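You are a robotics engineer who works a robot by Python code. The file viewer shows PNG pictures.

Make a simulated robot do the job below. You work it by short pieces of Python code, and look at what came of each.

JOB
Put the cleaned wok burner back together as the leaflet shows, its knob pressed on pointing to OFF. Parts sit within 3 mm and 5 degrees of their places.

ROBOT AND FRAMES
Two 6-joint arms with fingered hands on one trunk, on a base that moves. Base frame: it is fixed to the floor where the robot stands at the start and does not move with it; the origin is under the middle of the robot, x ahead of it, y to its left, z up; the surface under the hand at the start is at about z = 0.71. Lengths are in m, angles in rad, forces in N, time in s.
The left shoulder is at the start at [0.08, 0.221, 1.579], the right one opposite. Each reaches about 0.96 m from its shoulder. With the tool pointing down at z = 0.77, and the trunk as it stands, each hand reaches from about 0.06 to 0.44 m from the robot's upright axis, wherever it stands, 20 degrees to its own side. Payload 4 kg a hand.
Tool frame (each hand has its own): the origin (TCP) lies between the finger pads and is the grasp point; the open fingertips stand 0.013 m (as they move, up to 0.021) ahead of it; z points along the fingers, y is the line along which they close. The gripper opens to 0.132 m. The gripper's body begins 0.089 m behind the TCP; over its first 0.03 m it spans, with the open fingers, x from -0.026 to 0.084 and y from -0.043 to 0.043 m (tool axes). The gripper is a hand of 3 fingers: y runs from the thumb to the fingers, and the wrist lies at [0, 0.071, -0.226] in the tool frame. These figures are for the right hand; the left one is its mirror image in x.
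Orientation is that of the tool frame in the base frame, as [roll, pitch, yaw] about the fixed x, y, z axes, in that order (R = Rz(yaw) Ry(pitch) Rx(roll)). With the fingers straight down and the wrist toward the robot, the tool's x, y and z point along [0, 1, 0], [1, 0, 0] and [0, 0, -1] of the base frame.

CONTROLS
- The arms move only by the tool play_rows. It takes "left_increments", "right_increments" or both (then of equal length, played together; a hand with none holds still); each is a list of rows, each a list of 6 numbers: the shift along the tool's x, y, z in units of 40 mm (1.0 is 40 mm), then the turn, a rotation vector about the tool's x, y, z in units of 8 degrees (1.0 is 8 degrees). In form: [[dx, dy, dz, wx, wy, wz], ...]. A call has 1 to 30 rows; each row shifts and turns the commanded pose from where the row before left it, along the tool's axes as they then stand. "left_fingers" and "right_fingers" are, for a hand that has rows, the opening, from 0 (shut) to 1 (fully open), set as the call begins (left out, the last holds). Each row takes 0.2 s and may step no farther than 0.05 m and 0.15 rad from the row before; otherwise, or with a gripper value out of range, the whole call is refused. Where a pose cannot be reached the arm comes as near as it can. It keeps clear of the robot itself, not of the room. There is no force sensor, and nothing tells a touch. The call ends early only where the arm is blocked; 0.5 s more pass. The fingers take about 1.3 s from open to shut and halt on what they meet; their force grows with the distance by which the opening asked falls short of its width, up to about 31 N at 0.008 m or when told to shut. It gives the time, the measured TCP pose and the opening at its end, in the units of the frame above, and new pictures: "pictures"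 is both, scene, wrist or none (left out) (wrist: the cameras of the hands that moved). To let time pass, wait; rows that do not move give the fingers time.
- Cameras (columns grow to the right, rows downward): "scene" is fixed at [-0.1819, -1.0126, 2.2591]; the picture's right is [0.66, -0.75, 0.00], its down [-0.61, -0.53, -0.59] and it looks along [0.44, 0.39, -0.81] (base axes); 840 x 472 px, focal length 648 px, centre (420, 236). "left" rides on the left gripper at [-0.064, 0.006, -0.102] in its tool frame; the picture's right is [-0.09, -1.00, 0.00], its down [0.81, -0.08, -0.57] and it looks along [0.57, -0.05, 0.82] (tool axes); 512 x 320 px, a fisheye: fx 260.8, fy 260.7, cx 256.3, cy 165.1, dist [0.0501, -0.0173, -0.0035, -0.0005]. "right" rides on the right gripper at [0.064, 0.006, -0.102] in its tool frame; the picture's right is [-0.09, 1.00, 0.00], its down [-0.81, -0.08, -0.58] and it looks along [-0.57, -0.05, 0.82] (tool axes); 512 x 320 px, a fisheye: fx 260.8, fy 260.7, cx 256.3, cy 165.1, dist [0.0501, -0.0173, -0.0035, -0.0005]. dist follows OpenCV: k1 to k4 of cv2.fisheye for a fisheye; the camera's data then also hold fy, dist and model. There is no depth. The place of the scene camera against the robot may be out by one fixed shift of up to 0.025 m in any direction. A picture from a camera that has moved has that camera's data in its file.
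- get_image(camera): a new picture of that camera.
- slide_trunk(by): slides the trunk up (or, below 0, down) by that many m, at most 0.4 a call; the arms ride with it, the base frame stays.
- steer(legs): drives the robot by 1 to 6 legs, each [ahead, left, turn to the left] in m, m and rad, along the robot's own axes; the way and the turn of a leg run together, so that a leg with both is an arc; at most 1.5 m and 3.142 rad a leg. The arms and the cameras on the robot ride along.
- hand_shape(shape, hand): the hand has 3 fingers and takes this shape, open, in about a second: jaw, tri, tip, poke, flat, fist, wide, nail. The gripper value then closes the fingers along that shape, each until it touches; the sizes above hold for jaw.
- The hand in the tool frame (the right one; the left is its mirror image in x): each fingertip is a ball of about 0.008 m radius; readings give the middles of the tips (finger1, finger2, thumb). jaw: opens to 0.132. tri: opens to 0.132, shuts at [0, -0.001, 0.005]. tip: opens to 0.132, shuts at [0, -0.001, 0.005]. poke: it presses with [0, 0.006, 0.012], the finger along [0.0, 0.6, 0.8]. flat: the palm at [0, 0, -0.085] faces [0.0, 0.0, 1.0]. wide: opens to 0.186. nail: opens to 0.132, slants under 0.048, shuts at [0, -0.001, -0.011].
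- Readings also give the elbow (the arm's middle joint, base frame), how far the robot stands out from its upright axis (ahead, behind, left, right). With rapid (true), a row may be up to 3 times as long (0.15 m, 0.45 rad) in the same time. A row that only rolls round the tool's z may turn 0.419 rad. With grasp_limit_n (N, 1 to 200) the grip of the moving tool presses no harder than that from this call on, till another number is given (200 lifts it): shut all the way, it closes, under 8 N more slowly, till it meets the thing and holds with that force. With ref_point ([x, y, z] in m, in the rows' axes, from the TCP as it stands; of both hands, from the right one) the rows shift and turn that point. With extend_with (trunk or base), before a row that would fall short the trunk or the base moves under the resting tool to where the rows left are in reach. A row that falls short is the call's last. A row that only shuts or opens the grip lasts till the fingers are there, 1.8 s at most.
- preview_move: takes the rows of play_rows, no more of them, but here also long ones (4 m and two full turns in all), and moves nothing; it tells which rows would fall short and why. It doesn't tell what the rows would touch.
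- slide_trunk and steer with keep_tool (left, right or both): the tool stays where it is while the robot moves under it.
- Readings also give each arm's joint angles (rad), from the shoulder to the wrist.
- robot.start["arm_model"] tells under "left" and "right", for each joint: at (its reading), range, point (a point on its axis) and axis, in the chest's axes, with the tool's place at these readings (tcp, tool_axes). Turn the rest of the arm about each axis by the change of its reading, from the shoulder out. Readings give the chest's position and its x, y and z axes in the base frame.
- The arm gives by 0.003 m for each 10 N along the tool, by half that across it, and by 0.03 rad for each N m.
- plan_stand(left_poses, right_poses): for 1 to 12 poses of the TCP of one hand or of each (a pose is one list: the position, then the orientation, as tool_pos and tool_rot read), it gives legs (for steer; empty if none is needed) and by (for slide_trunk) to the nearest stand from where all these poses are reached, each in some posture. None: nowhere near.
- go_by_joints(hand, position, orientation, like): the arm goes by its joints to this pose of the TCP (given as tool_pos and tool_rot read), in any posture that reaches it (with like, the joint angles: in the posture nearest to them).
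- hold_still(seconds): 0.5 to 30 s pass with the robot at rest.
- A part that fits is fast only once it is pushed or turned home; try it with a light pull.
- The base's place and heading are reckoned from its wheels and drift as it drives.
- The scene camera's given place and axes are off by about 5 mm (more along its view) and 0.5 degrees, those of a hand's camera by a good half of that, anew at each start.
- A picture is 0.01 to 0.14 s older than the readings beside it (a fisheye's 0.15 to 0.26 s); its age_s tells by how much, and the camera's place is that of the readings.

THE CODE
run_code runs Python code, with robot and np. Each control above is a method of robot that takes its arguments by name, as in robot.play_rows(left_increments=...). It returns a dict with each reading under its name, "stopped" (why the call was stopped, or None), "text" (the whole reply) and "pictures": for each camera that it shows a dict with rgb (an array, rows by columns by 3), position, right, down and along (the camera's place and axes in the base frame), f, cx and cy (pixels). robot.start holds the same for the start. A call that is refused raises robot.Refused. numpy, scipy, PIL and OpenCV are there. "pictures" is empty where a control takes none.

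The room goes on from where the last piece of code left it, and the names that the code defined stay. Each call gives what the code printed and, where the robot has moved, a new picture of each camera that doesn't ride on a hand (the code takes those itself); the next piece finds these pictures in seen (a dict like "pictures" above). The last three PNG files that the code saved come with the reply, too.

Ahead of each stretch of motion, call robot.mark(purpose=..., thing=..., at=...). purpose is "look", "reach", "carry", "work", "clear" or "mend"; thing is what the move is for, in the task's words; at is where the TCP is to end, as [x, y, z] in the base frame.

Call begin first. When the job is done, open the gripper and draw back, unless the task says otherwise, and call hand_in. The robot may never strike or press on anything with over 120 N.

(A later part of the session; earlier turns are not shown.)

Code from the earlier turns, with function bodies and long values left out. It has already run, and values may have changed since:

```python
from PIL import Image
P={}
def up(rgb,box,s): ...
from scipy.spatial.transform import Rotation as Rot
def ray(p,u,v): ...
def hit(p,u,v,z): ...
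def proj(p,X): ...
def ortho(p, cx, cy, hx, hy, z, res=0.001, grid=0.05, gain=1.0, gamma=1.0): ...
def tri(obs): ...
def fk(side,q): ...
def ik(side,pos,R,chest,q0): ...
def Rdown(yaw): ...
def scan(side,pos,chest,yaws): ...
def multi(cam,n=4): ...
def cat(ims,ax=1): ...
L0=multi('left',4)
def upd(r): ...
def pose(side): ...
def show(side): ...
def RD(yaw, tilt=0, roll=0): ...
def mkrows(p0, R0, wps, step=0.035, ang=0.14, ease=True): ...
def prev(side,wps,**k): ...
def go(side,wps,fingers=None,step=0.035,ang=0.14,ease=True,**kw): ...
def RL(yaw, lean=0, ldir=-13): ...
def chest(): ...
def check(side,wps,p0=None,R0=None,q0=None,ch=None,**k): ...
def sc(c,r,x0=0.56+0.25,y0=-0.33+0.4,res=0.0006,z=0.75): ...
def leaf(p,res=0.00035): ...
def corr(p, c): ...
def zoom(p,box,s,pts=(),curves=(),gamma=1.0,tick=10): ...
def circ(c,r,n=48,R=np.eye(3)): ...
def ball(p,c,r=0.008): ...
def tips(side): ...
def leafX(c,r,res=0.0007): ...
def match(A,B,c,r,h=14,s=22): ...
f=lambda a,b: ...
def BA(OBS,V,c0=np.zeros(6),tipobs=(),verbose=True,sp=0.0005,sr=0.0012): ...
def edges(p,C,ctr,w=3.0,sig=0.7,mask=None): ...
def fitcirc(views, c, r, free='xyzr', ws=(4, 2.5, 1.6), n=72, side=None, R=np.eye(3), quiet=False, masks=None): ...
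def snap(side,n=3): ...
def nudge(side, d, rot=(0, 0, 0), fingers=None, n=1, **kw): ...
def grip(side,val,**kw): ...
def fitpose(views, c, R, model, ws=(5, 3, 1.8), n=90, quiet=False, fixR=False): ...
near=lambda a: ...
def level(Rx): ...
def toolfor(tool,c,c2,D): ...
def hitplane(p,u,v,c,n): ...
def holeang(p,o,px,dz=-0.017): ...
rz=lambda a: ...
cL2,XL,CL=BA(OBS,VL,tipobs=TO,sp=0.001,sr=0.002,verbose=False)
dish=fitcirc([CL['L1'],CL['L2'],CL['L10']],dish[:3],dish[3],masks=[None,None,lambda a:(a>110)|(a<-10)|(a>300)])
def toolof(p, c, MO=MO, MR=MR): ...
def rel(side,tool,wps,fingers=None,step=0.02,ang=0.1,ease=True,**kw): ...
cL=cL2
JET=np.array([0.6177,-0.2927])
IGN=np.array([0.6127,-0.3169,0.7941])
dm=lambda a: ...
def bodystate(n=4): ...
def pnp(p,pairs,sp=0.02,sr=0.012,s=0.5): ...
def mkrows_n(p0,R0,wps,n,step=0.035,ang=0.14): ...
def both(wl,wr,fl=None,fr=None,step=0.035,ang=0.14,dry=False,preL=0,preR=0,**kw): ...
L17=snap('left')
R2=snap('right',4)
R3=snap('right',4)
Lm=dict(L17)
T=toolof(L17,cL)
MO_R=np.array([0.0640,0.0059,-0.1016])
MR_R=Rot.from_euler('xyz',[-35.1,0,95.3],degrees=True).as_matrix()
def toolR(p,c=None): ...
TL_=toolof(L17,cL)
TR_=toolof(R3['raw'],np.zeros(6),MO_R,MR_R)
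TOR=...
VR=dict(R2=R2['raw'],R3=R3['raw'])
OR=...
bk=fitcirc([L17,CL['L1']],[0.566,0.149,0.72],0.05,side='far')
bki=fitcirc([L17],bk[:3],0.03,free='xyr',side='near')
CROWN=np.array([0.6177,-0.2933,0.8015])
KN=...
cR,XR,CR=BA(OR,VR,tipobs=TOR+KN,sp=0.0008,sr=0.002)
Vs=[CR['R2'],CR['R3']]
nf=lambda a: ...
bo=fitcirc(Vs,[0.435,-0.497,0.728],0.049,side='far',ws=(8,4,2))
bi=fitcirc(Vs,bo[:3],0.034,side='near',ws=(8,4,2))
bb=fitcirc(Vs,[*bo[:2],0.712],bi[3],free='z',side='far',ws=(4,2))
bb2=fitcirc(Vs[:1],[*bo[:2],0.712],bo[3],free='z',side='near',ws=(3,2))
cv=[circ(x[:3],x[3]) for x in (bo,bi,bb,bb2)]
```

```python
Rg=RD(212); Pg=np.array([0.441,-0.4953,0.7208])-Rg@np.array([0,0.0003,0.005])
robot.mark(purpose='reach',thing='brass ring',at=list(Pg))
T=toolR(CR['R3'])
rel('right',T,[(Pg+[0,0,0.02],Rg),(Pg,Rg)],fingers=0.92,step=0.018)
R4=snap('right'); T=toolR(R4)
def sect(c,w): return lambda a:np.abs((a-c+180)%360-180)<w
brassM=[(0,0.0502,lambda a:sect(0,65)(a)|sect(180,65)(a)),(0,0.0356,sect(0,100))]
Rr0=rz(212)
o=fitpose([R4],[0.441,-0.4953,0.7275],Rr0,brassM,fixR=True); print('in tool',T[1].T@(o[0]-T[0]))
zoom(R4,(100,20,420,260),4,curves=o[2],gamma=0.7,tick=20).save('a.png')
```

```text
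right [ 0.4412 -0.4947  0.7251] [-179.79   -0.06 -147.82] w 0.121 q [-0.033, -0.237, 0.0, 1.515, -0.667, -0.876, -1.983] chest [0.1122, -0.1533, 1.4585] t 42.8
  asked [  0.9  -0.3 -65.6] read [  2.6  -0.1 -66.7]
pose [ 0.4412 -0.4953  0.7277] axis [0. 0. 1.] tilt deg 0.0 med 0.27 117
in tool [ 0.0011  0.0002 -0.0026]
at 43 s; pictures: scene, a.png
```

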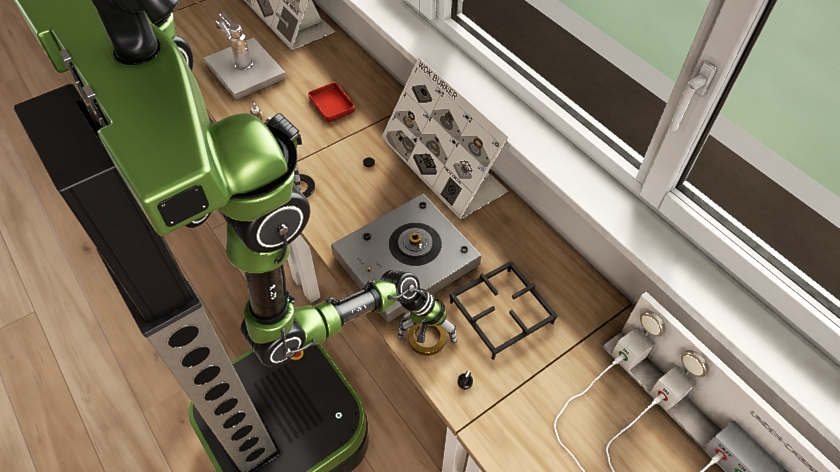

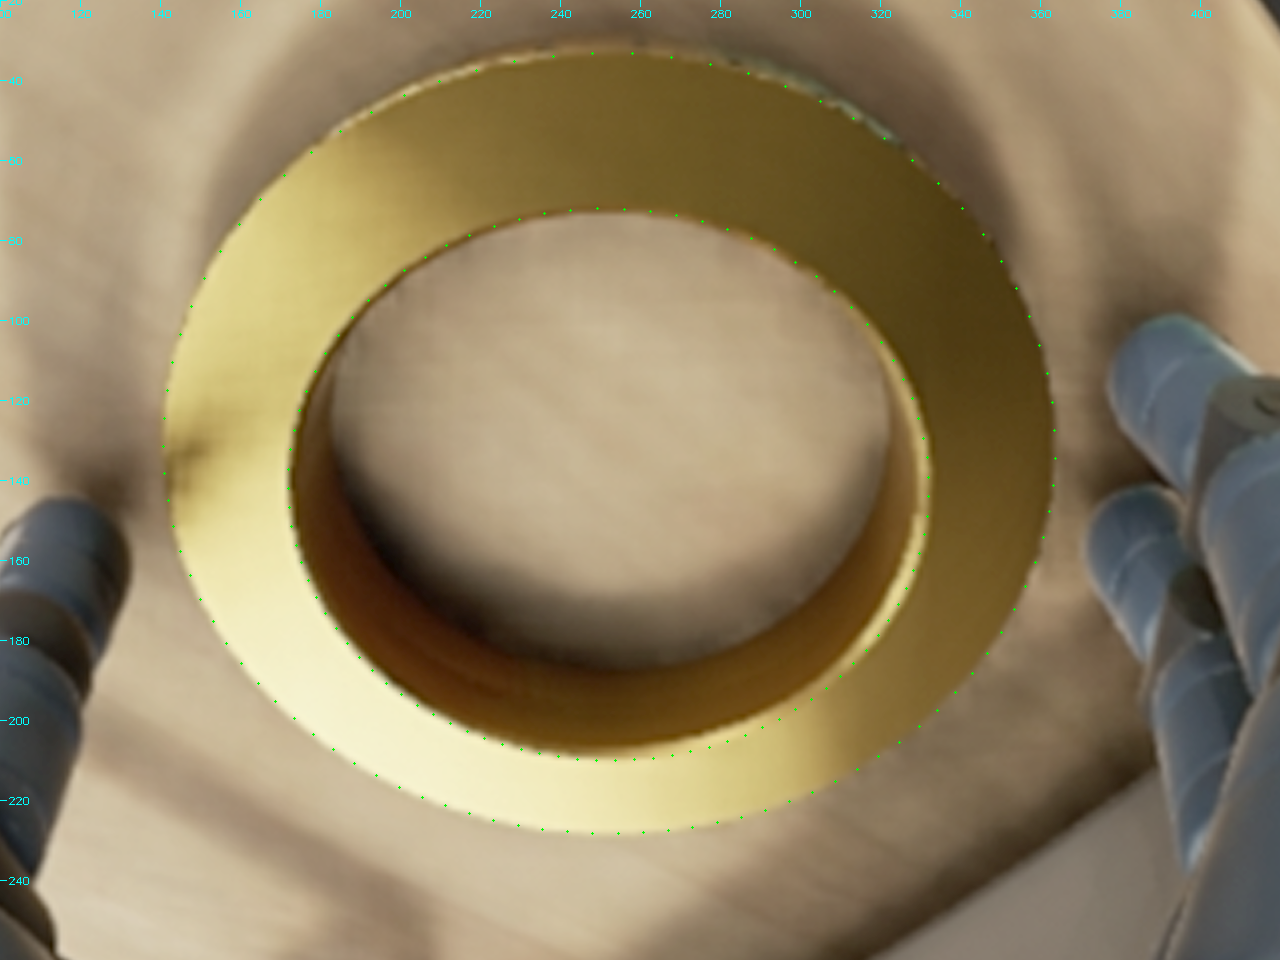

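```python
r=grip('right',0,grasp_limit_n=18)
R5=snap('right'); T=toolR(R5); o=fitpose([R5],o[0],Rr0,brassM); cinR=T[1].T@(o[0]-T[0]); RinR=T[1].T@o[1]; print('in tool',cinR)
tp=np.array(r['right_fingertips'])
if abs(tp[0,1]-tp[1,1])<0.004 and 0.09<r['right_grip_width']<0.103:
    tgt=np.array([*JET,0.832])-(o[0]-T[0])
    robot.mark(purpose='carry',thing='brass ring',at=list(tgt-[0,0,0.034]))
    rel('right',T,[(T[0]+[0,0,0.04],T[1]),(T[0]+[0.02,0.02,0.095],T[1]),(tgt+[-0.05,-0.055,0.004],T[1]),(tgt,T[1])],step=0.03)
    R6=snap('right',4); T=toolR(R6); o=fitpose([R6],T[0]+T[1]@cinR,T[1]@RinR,brassM); print('in tool',T[1].T@(o[0]-T[0]))
    zoom(R6,(0,0,512,320),2.6,curves=o[2]+[circ(dish[:3],dish[3]),circ(CROWN,0.0169)],gamma=0.7,tick=20).save('a.png')
```

```text
right [ 0.4415 -0.495   0.7251] [-179.68    0.06 -147.82] w 0.0922 q [-0.033, -0.237, 0.0, 1.515, -0.668, -0.874, -1.981] chest [0.1124, -0.1535, 1.4585] t 44.6
  tips [[0.0116, 0.057, 0.0049], [-0.0121, 0.0559, 0.005], [0.0012, -0.0537, 0.0044]]
pose [ 0.4406 -0.4943  0.7295] axis [0.0078 0.0102 0.9999] tilt deg 0.73 med 0.23 117
in tool [ 0.0011  0.0018 -0.0045]
right [ 0.6174 -0.2934  0.8281] [ 179.97   -0.11 -147.88] w 0.0917 q [-0.548, 0.227, 0.0, 1.316, -0.688, -1.403, -1.728] chest [0.1125, -0.1523, 1.4591] t 47.9
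  asked [177.1 201.6 102.5] read [175.9 201.6 103. ]
pose [ 0.6164 -0.2931  0.8333] axis [-0.0081 -0.0001  1.    ] tilt deg 0.46 med 0.19 117
in tool [ 0.0013  0.0022 -0.0039]
at 48 s; pictures: scene, a.png
```

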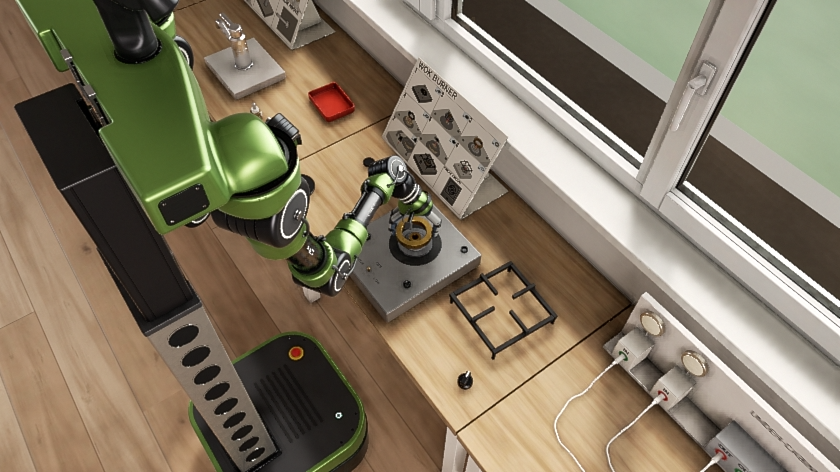

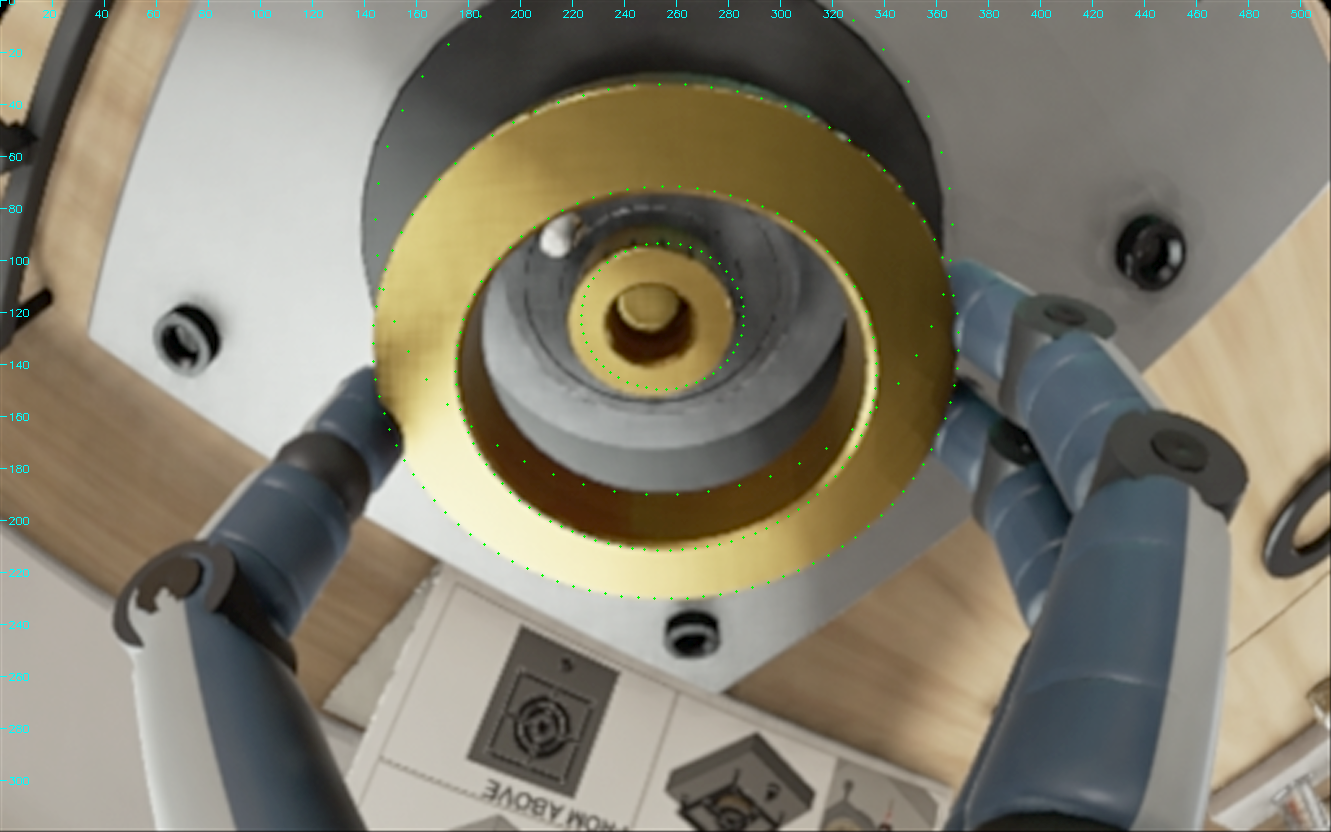

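```python
bodyM2=[(0,0.0169,None),(-0.0215,0.0473,sect(180,45)),(-0.0313,0.0742,lambda a:sect(60,14)(a)|sect(-60,14)(a))]
ob=fitpose([R6],CROWN+[0.002,-0.001,0],Rr0,bodyM2,ws=(7,4,2),fixR=True)
c6=fitcirc([R6],ob[0],0.0169,free='xyz')
print('ring-body',(o[0]-ob[0])*1e3)
zoom(R6,(120,0,400,240),4,curves=ob[2],gamma=0.7,tick=20).save('b.png')
D=level(o[1]); pt,Rt=toolfor(T,o[0],ob[0]+[0,0,0.0045],D)
rel('right',T,[(pt+[0,0,0.016],Rt),(pt,Rt)],step=0.01)
def ringstate(n=4):
    q=snap('right',n); T=toolR(q); o=fitpose([q],T[0]+T[1]@cinR,T[1]@RinR,brassM)
    b=fitpose([q],ob[0],Rr0,[(0,0.0169,None),(-0.0313,0.0742,lambda a:sect(50,22)(a)|sect(-50,22)(a))],ws=(6,4,2),fixR=True)
    print('in tool',T[1].T@(o[0]-T[0]),'ring-body mm',((o[0]-b[0])*1e3).round(1)); return q,o,b,T
R7,o,b,T=ringstate()
zoom(R7,(100,0,420,250),4,curves=o[2]+b[2],gamma=0.7,tick=20).save('a.png')
```

```text
pose [ 0.6193 -0.2952  0.8035] axis [-0.  0.  1.] tilt deg 0.0 med 0.21 129
circle [ 0.6193 -0.2952  0.8032  0.0169] n [72] med 0.22
ring-body [-2.8212  2.1072 29.8443]
right [ 0.6229 -0.2946  0.8023] [ 179.85   -0.17 -147.94] w 0.0917 q [-0.543, 0.257, 0.0, 1.201, -0.696, -1.333, -1.677] chest [0.1127, -0.1522, 1.4591] t 49.3
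  asked [  2.8  -2.1 -25.4] read [  5.5  -1.2 -25.8]
pose [ 0.6221 -0.2955  0.8082] axis [-0.0042  0.0026  1.    ] tilt deg 0.28 med 0.2 116
pose [ 0.6202 -0.2967  0.8038] axis [-0.  0.  1.] tilt deg 0.0 med 0.18 110
in tool [ 0.0013  0.0022 -0.0039] ring-body mm [1.9 1.2 4.4]
at 49 s; pictures: scene, b.png, a.png
```

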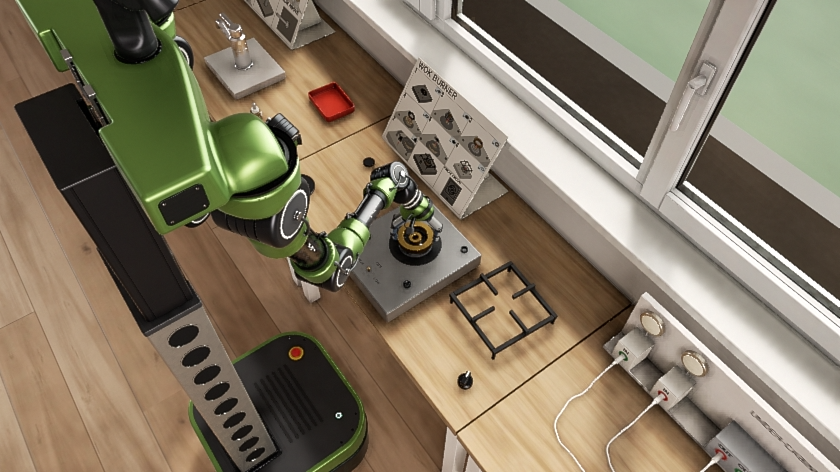

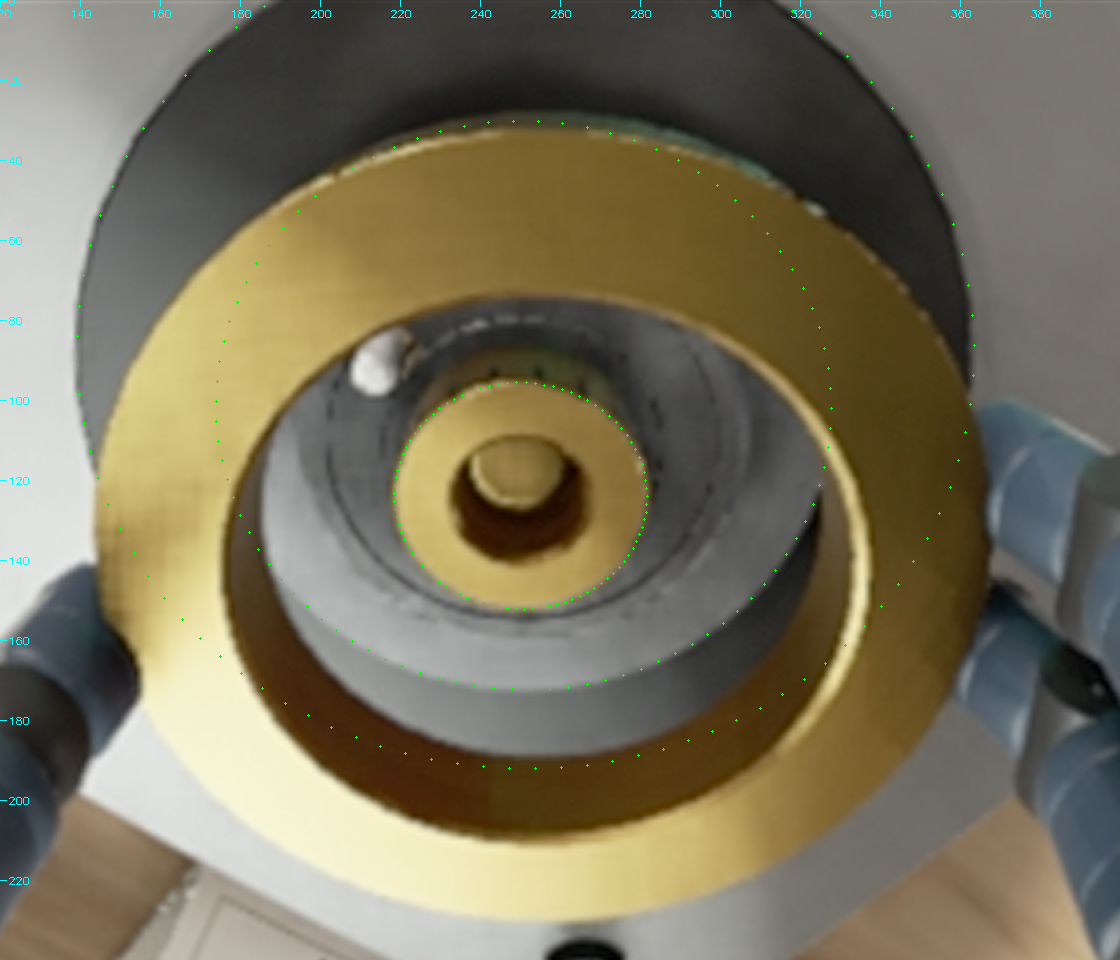

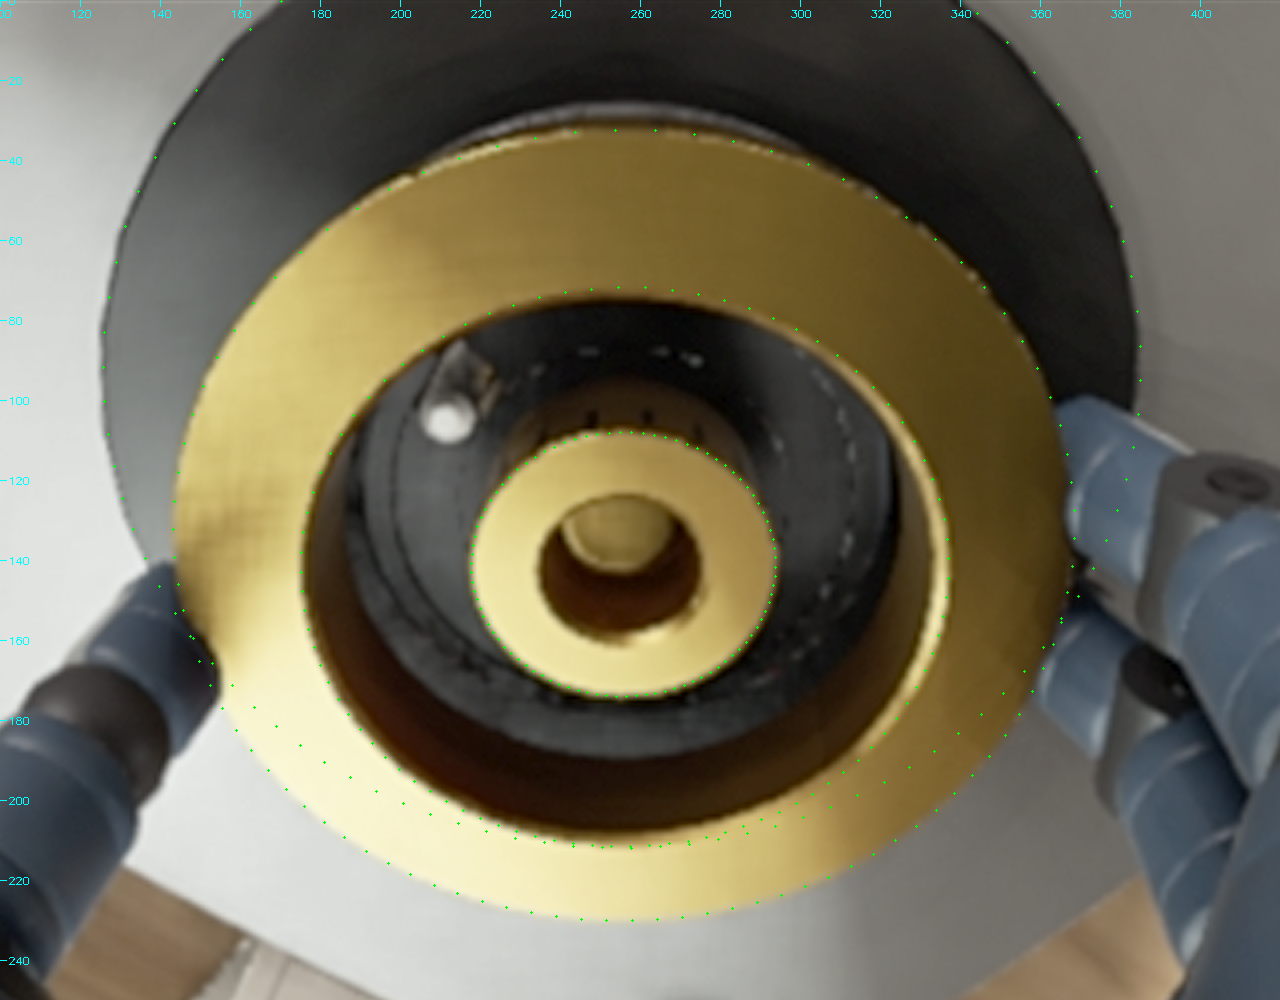

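```python
d=-(o[0]-b[0]); d[2]=0
rel('right',T,[(T[0]+d+[0,0,-0.0005],T[1]),(T[0]+d+[0,0,-0.005],T[1])],step=0.0025,ease=False)
R8,o,b,T=ringstate()
zoom(R8,(100,0,420,250),3,curves=o[2]+b[2],gamma=0.7,tick=20).save('a.png')
```

```text
right [ 0.62   -0.2978  0.7972] [ 179.85   -0.06 -147.94] w 0.0917 q [-0.541, 0.251, 0.0, 1.194, -0.698, -1.323, -1.67] chest [0.1129, -0.1521, 1.4591] t 50.3
  asked [-1.9 -1.2 -5. ] read [-2.9 -3.2 -5.1]
pose [ 0.6187 -0.2959  0.8019] axis [-0.0029  0.0009  1.    ] tilt deg 0.17 med 0.18 117
pose [ 0.6193 -0.2958  0.8025] axis [-0.  0.  1.] tilt deg 0.0 med 0.19 111
in tool [ 0.0013  0.0022 -0.0039] ring-body mm [-0.6 -0.1 -0.5]
at 50 s; pictures: scene, a.png
```

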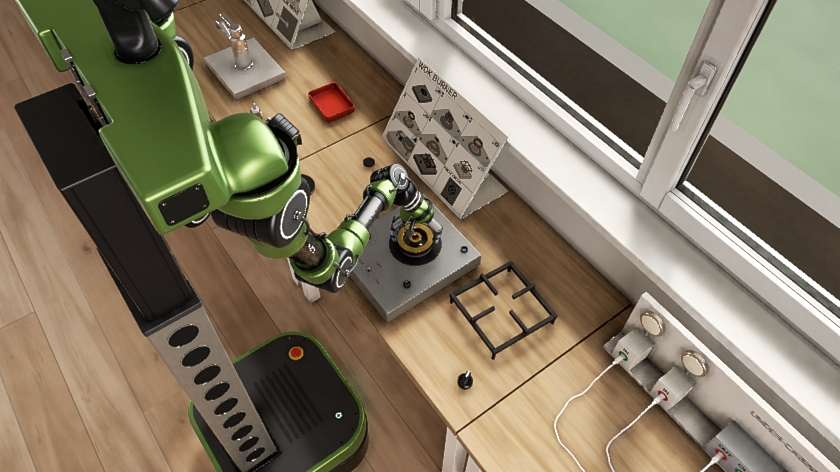

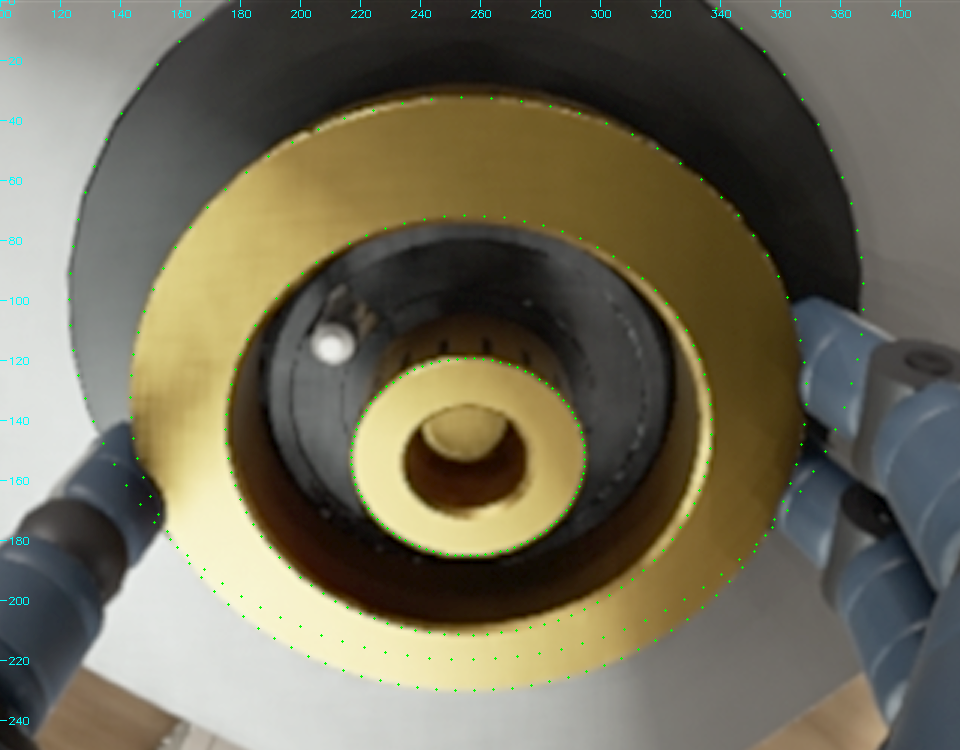

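```python
rel('right',T,[(T[0]+[0.0002,0,-0.004],T[1])],step=0.002,ease=False)
R9,o,b,T=ringstate()
if (o[0]-b[0])[2]<-0.002:
    robot.mark(purpose='clear',thing='brass ring',at=[0.6,-0.33,0.85])
    grip('right',0.93)
    R10,o,b,T=ringstate()
    zoom(R10,(100,0,420,250),3,curves=o[2]+b[2],gamma=0.7,tick=20).save('a.png')
# black ring geometry meanwhile
bkb=fitcirc([L17],[*bk[:2],0.712],0.0301,free='z',side='far',ws=(3,2))
cv=[circ(x[:3],x[3]) for x in (bk,bki,bkb)]
cat([zoom(L17,(180,15,335,165),5,curves=cv,gamma=0.5),zoom(CL['L1'],(325,243,385,288),8,curves=cv,gamma=0.5)]).save('b.png')
cat([zoom(L17,(270,252,315,288),12,gamma=0.5),zoom(L0,(240,80,320,150),7,gamma=0.5)]).save('c.png')
```

```text
right [ 0.6209 -0.2972  0.793 ] [ 179.85   -0.06 -147.94] w 0.0917 q [-0.541, 0.255, 0.0, 1.176, -0.702, -1.312, -1.662] chest [0.1129, -0.1522, 1.4591] t 51.3
  asked [ 0.2  0.  -4. ] read [ 0.9  0.6 -4.2]
pose [ 0.6203 -0.2968  0.7991] axis [-0.0095 -0.0016  1.    ] tilt deg 0.55 med 0.16 117
pose [ 0.6202 -0.2968  0.8028] axis [-0.  0.  1.] tilt deg 0.0 med 0.2 110
in tool [ 0.0013  0.0023 -0.0039] ring-body mm [ 0.2 -0.  -3.8]
right [ 0.6212 -0.2974  0.7934] [ 179.85   -0.06 -147.94] w 0.1231 q [-0.539, 0.257, 0.0, 1.175, -0.702, -1.312, -1.663] chest [0.1125, -0.1521, 1.4592] t 52.5
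  tips [[0.0121, 0.0695, 0.0061], [-0.0119, 0.07, 0.0064], [0.0005, -0.0708, 0.0032]]
pose [ 0.6204 -0.2967  0.7985] axis [-0.0023  0.0085  1.    ] tilt deg 0.5 med 0.2 117
pose [ 0.6204 -0.297   0.8037] axis [-0.  0.  1.] tilt deg 0.0 med 0.2 110
in tool [ 0.0013  0.0028 -0.0029] ring-body mm [ 0.1  0.3 -5.2]
circle [0.5684 0.1474 0.7127 0.0301] n [42] med 0.21
at 53 s; pictures: scene, a.png, b.png, c.png
```

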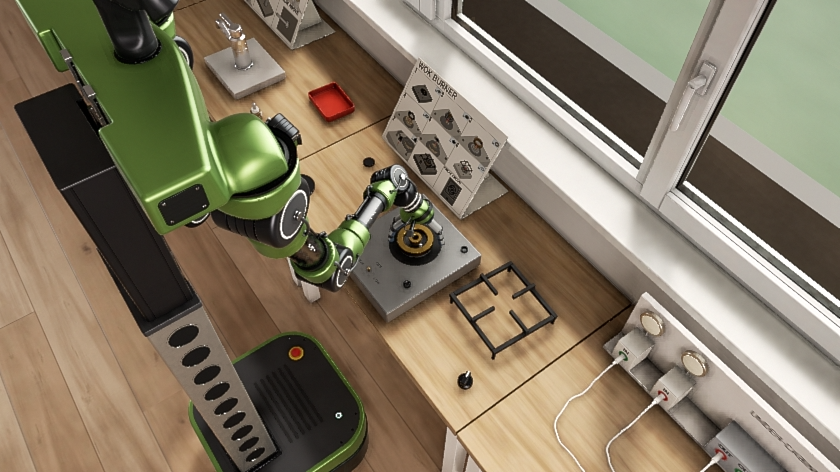

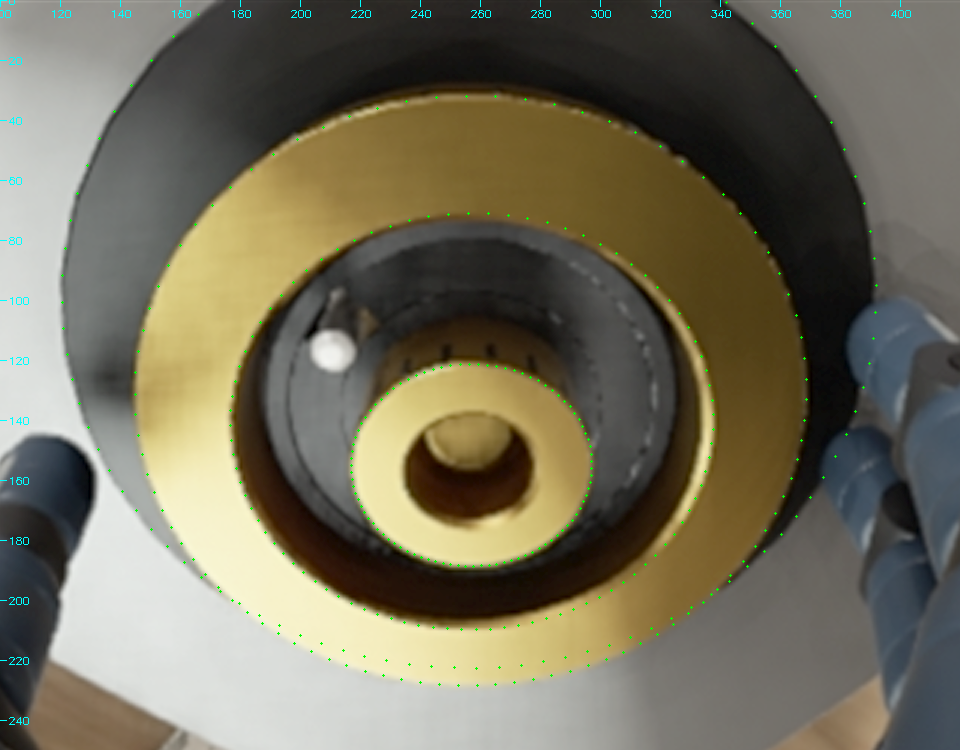

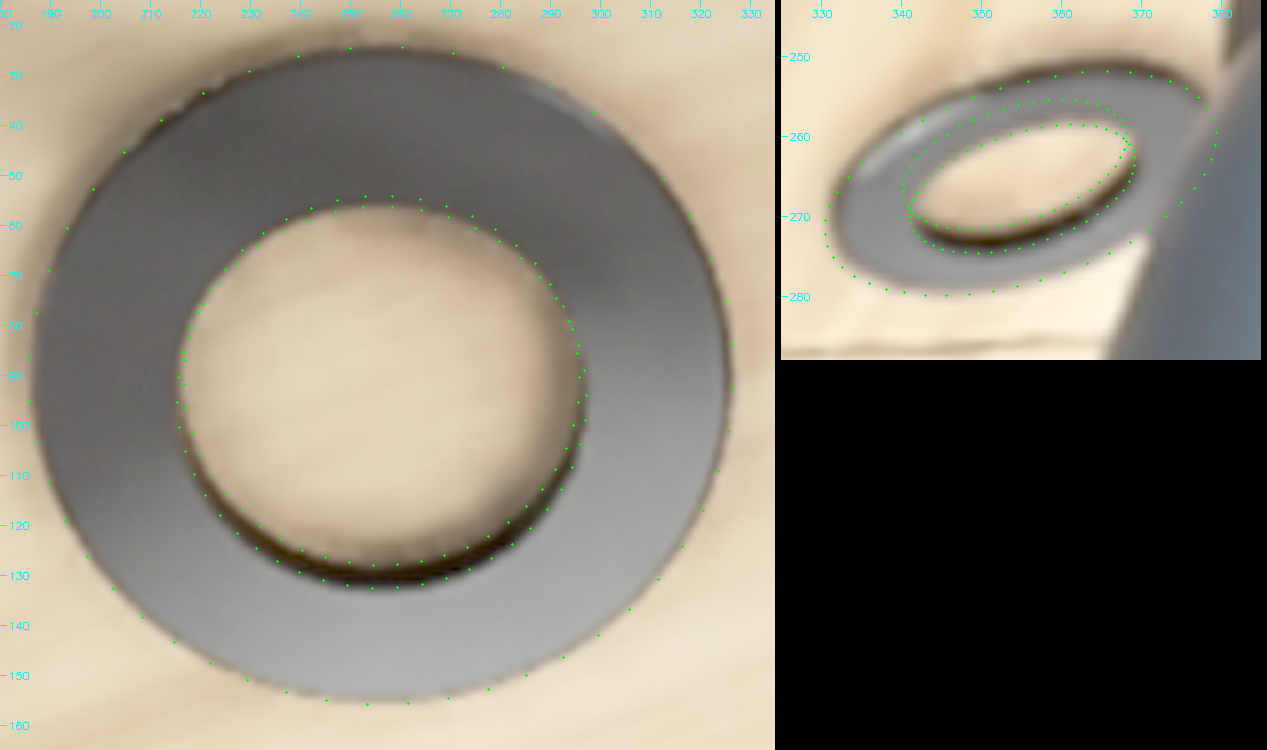

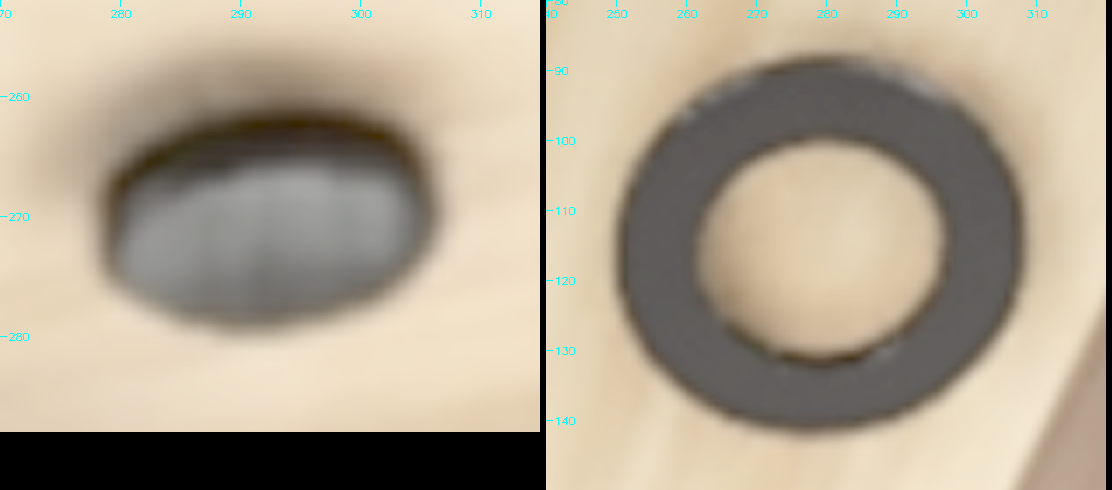

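```python
p,R=pose('right')
wr=[(p+[0,0,0.035],R),((0.585,-0.38,0.85),RD(203)),((0.53,-0.59,0.85),RD(170))]
TL_=toolof(L17,cL); Rg=RD(-40); Pg=np.array([0.5684,0.1474,0.7257])
dl=pose('left')[0]-TL_[0]; print(dl)
wl=[(Pg+[0,0,0.02]+dl/2,Rg),(Pg+dl/2,Rg)]
check('right',wr)
robot.mark(purpose='reach',thing='black outer ring cap',at=list(Pg))
both(wl,wr,fl=0.95,fr=0.93)
L18=snap('left',4); R11=snap('right',4)
T=toolof(L18,cL)
k1=fitcirc([L17,L18],bk[:3],bk[3],side='far',ws=(6,3,2)); k2=fitcirc([L17,L18],bk[:3],0.030,side='near',ws=(6,3,2))
k3=fitcirc([L18],k1[:3],k1[3],free='xyz'); k4=fitcirc([L18],[*k3[:2],k3[2]-0.008],0.030,free='z',side='far',ws=(3,2))
print('tool',T[0],np.array(L18['tips']))
zoom(L18,(100,20,420,260),4,curves=[circ(x[:3],x[3]) for x in (k2,k3,k4)],gamma=0.6,tick=20).save('a.png')
up(R11['rgb'],(0,0,512,320),2.5).save('b.png')
```

```text
[ 0.0002 -0.0014 -0.0003]
11 0.66 0.60 0.57 0.54 0.53 0.52 0.51 0.50 0.49 0.49 0.49 | q [ 0.11  0.12  0.    1.51 -0.69 -1.52 -1.73]
11 every row is in reach
left fingertips at the last pose, as now bent (base frame): [[0.512, 0.1, 0.72], [0.53, 0.084, 0.719], [0.617, 0.206, 0.721]]
right fingertips at the last pose, as now bent (base frame): [[0.529, -0.52, 0.845], [0.553, -0.523, 0.845], [0.517, -0.66, 0.847]]
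left [0.567  0.1479 0.7256] [-179.91    0.46  -40.16] w 0.1259 q [0.379, -0.176, 0.0, 1.464, -0.616, -0.824, -2.115] chest [0.1122, -0.1528, 1.4592] t 55.5
  err mm [-1.5  1.2  0. ]
right [ 0.5295 -0.5891  0.8511] [-179.85   -0.11  170.  ] w 0.123 q [0.108, 0.106, 0.0, 1.534, -0.691, -1.529, -1.731] chest [0.1122, -0.1528, 1.4592] t 55.5
  err mm [-0.5  0.9  1.1]
circle [0.5692 0.1471 0.7183 0.0529] n [42, 42] med 0.18
circle [0.5678 0.1481 0.7226 0.0297] n [42, 42] med 0.26
circle [0.5692 0.1471 0.7183 0.0529] n [72] med 0.19
circle [0.5692 0.1471 0.7112 0.03  ] n [42] med 0.22
tool [0.5685 0.149  0.7258] [[0.5124 0.1012 0.7209]
 [0.5306 0.0865 0.7202]
 [0.6129 0.2021 0.7203]]
at 55 s; pictures: scene, a.png, b.png
```

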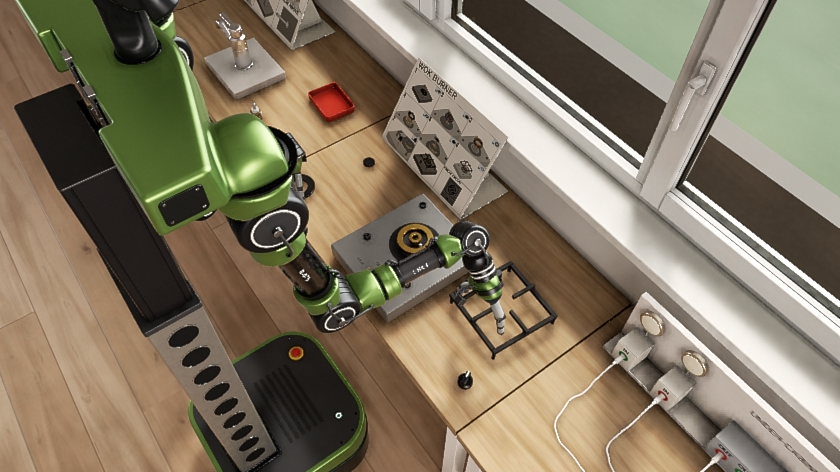

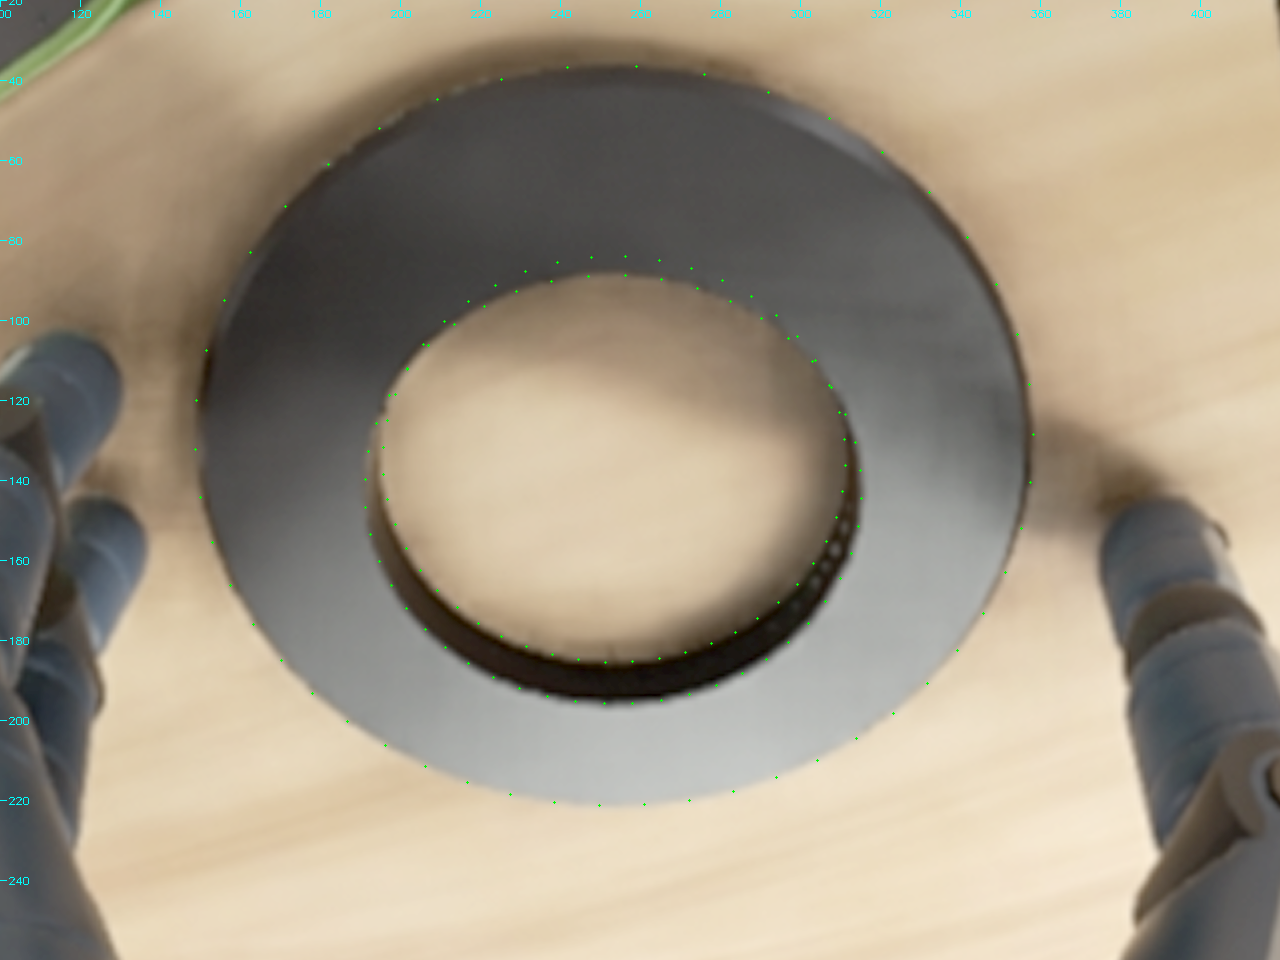

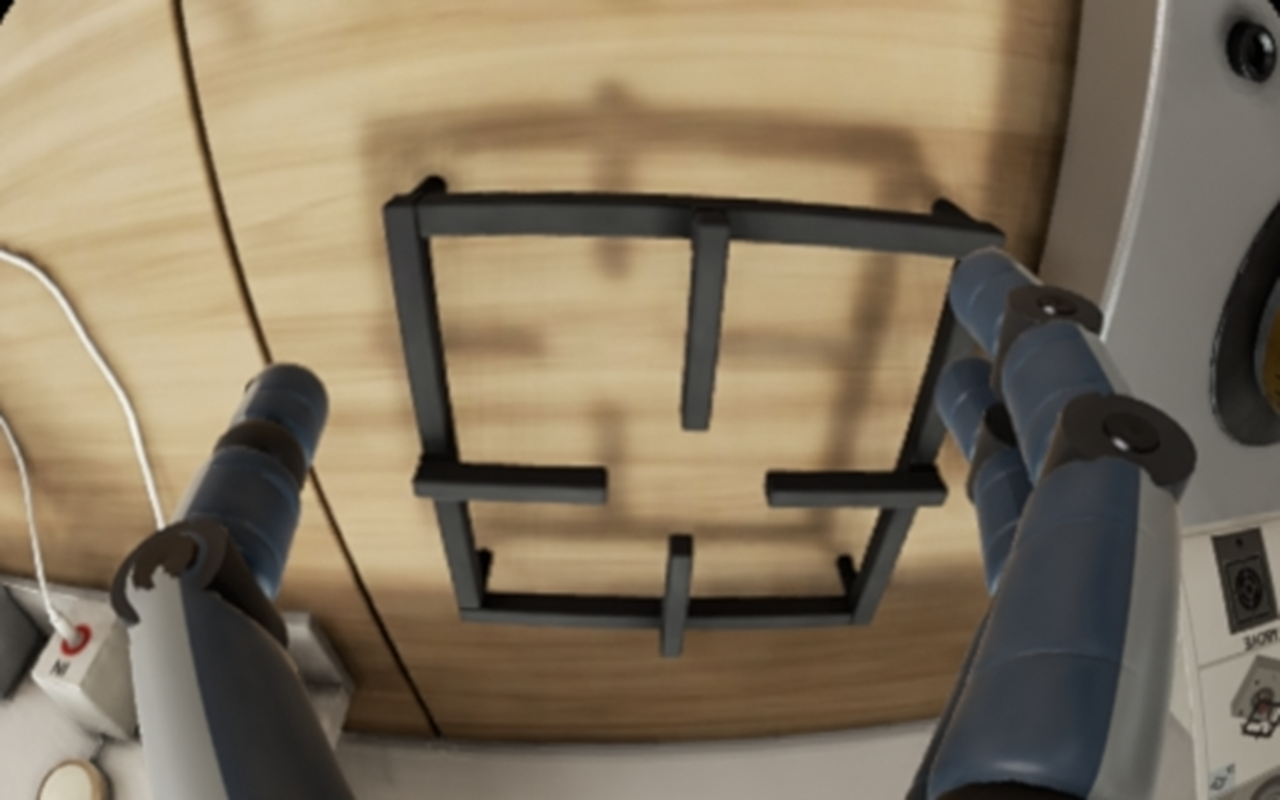

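```python
nudge('left',[0.0003,-0.0008,-0.0018])
r=grip('left',0,grasp_limit_n=18)
L19=snap('left',4); T=toolof(L19,cL)
Rl0=rz(140)
blackM=[(-0.002,0.0529,lambda a:sect(0,70)(a)|sect(180,65)(a)),(0,0.030,sect(0,80))]
o18=fitpose([L18],[0.5686,0.1475,0.7205],Rl0,blackM)
o=fitpose([L19],[0.5686,0.1475,0.7205],Rl0,blackM); cin=T[1].T@(o[0]-T[0]); Rin=T[1].T@o[1]; print('in tool',cin)
zoom(L19,(100,20,420,260),4,curves=o[2],gamma=0.6,tick=20).save('a.png')
```

```text
left [0.5686 0.1493 0.7236] [-179.91    0.57  -40.16] w 0.126 q [0.379, -0.171, 0.0, 1.452, -0.621, -0.819, -2.108] chest [0.1123, -0.1533, 1.4594] t 56.1
  moved mm [ 1.6  1.4 -2. ]
left [0.5685 0.1489 0.7239] [-179.97    0.46  -40.16] w 0.106 q [0.379, -0.171, 0.0, 1.454, -0.618, -0.819, -2.11] chest [0.112, -0.1535, 1.4594] t 57.0
  tips [[-0.0119, 0.0602, 0.0051], [0.0119, 0.061, 0.0045], [-0.0002, -0.0633, 0.0033]]
pose [0.5691 0.1472 0.7195] axis [-0.0171  0.0123  0.9998] tilt deg 1.21 med 0.23 109
pose [0.5686 0.1471 0.7213] axis [-0.0163  0.0103  0.9998] tilt deg 1.1 med 0.23 108
in tool [0.001  0.0003 0.0038]
at 57 s; pictures: scene, a.png
```

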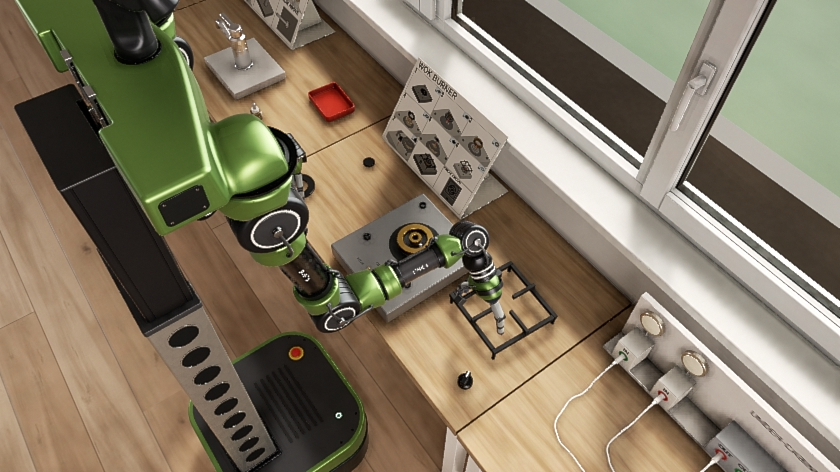

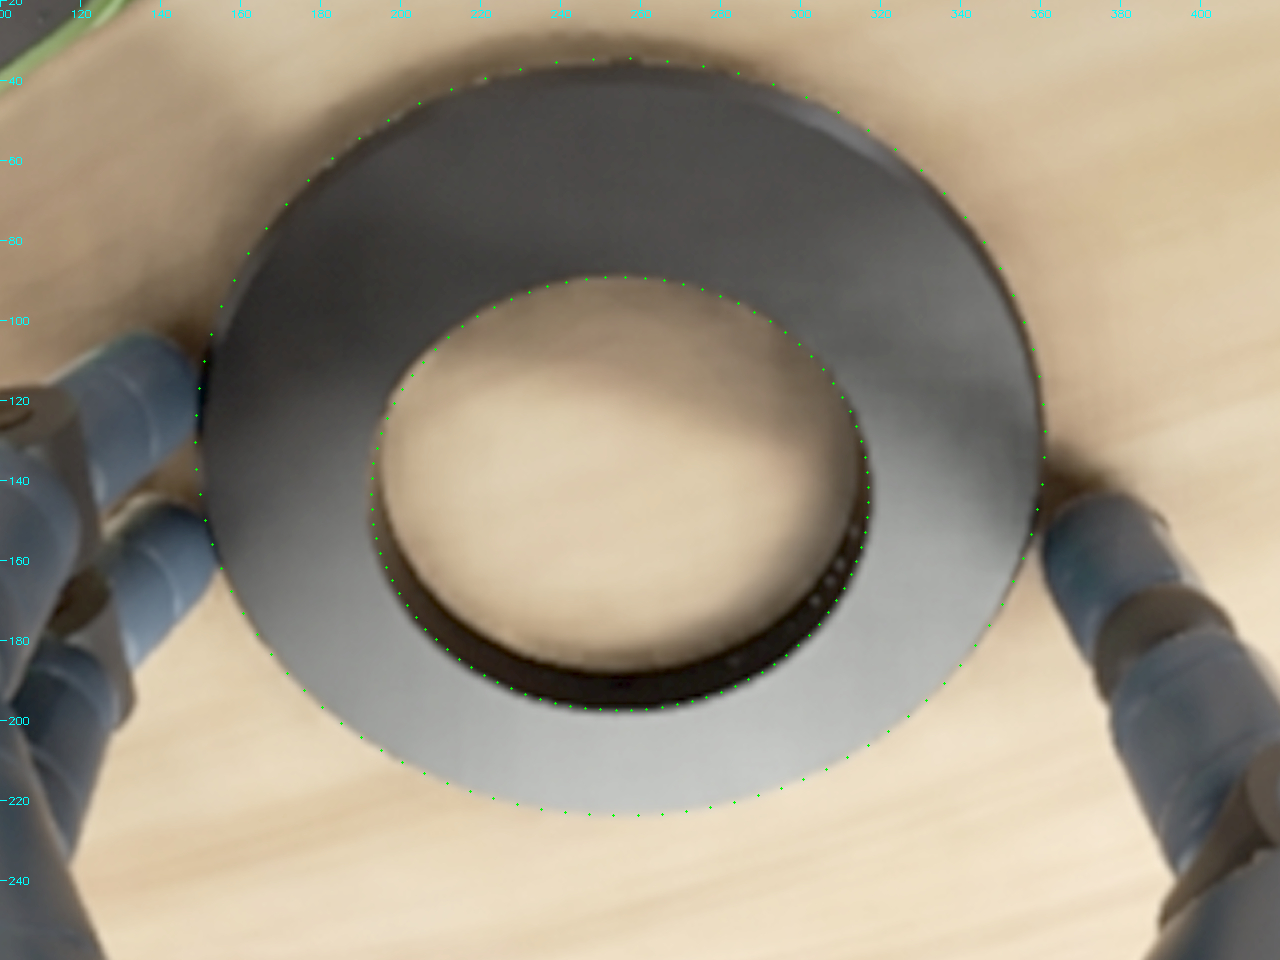

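```python
r=upd(robot.hold_still(seconds=0.6)); show('left'); print(r['left_fingertips'])
L20=snap('left',4); T=toolof(L20,cL)
o=fitpose([L20],[0.5686,0.1475,0.7205],Rl0,blackM); print('in tool',T[1].T@(o[0]-T[0]))
cat([cat([zoom(q,(110,95,170,180),5,gamma=0.6),zoom(q,(340,115,410,200),5,gamma=0.6)]) for q in (L19,L20)],0).save('a.png')
```

```text
left [0.5671 0.1478 0.7245] [-179.91    0.57  -40.16] w 0.0976 q [0.379, -0.171, 0.0, 1.454, -0.62, -0.82, -2.11] chest [0.1119, -0.1536, 1.4594] t 57.8
[[-0.012, 0.0568, 0.0056], [0.0115, 0.058, 0.0044], [0.0013, -0.0582, 0.0039]]
pose [0.5695 0.148  0.7214] axis [-0.0185  0.0081  0.9998] tilt deg 1.16 med 0.26 108
in tool [ 0.0011 -0.0006  0.004 ]
at 58 s; pictures: scene, a.png
```

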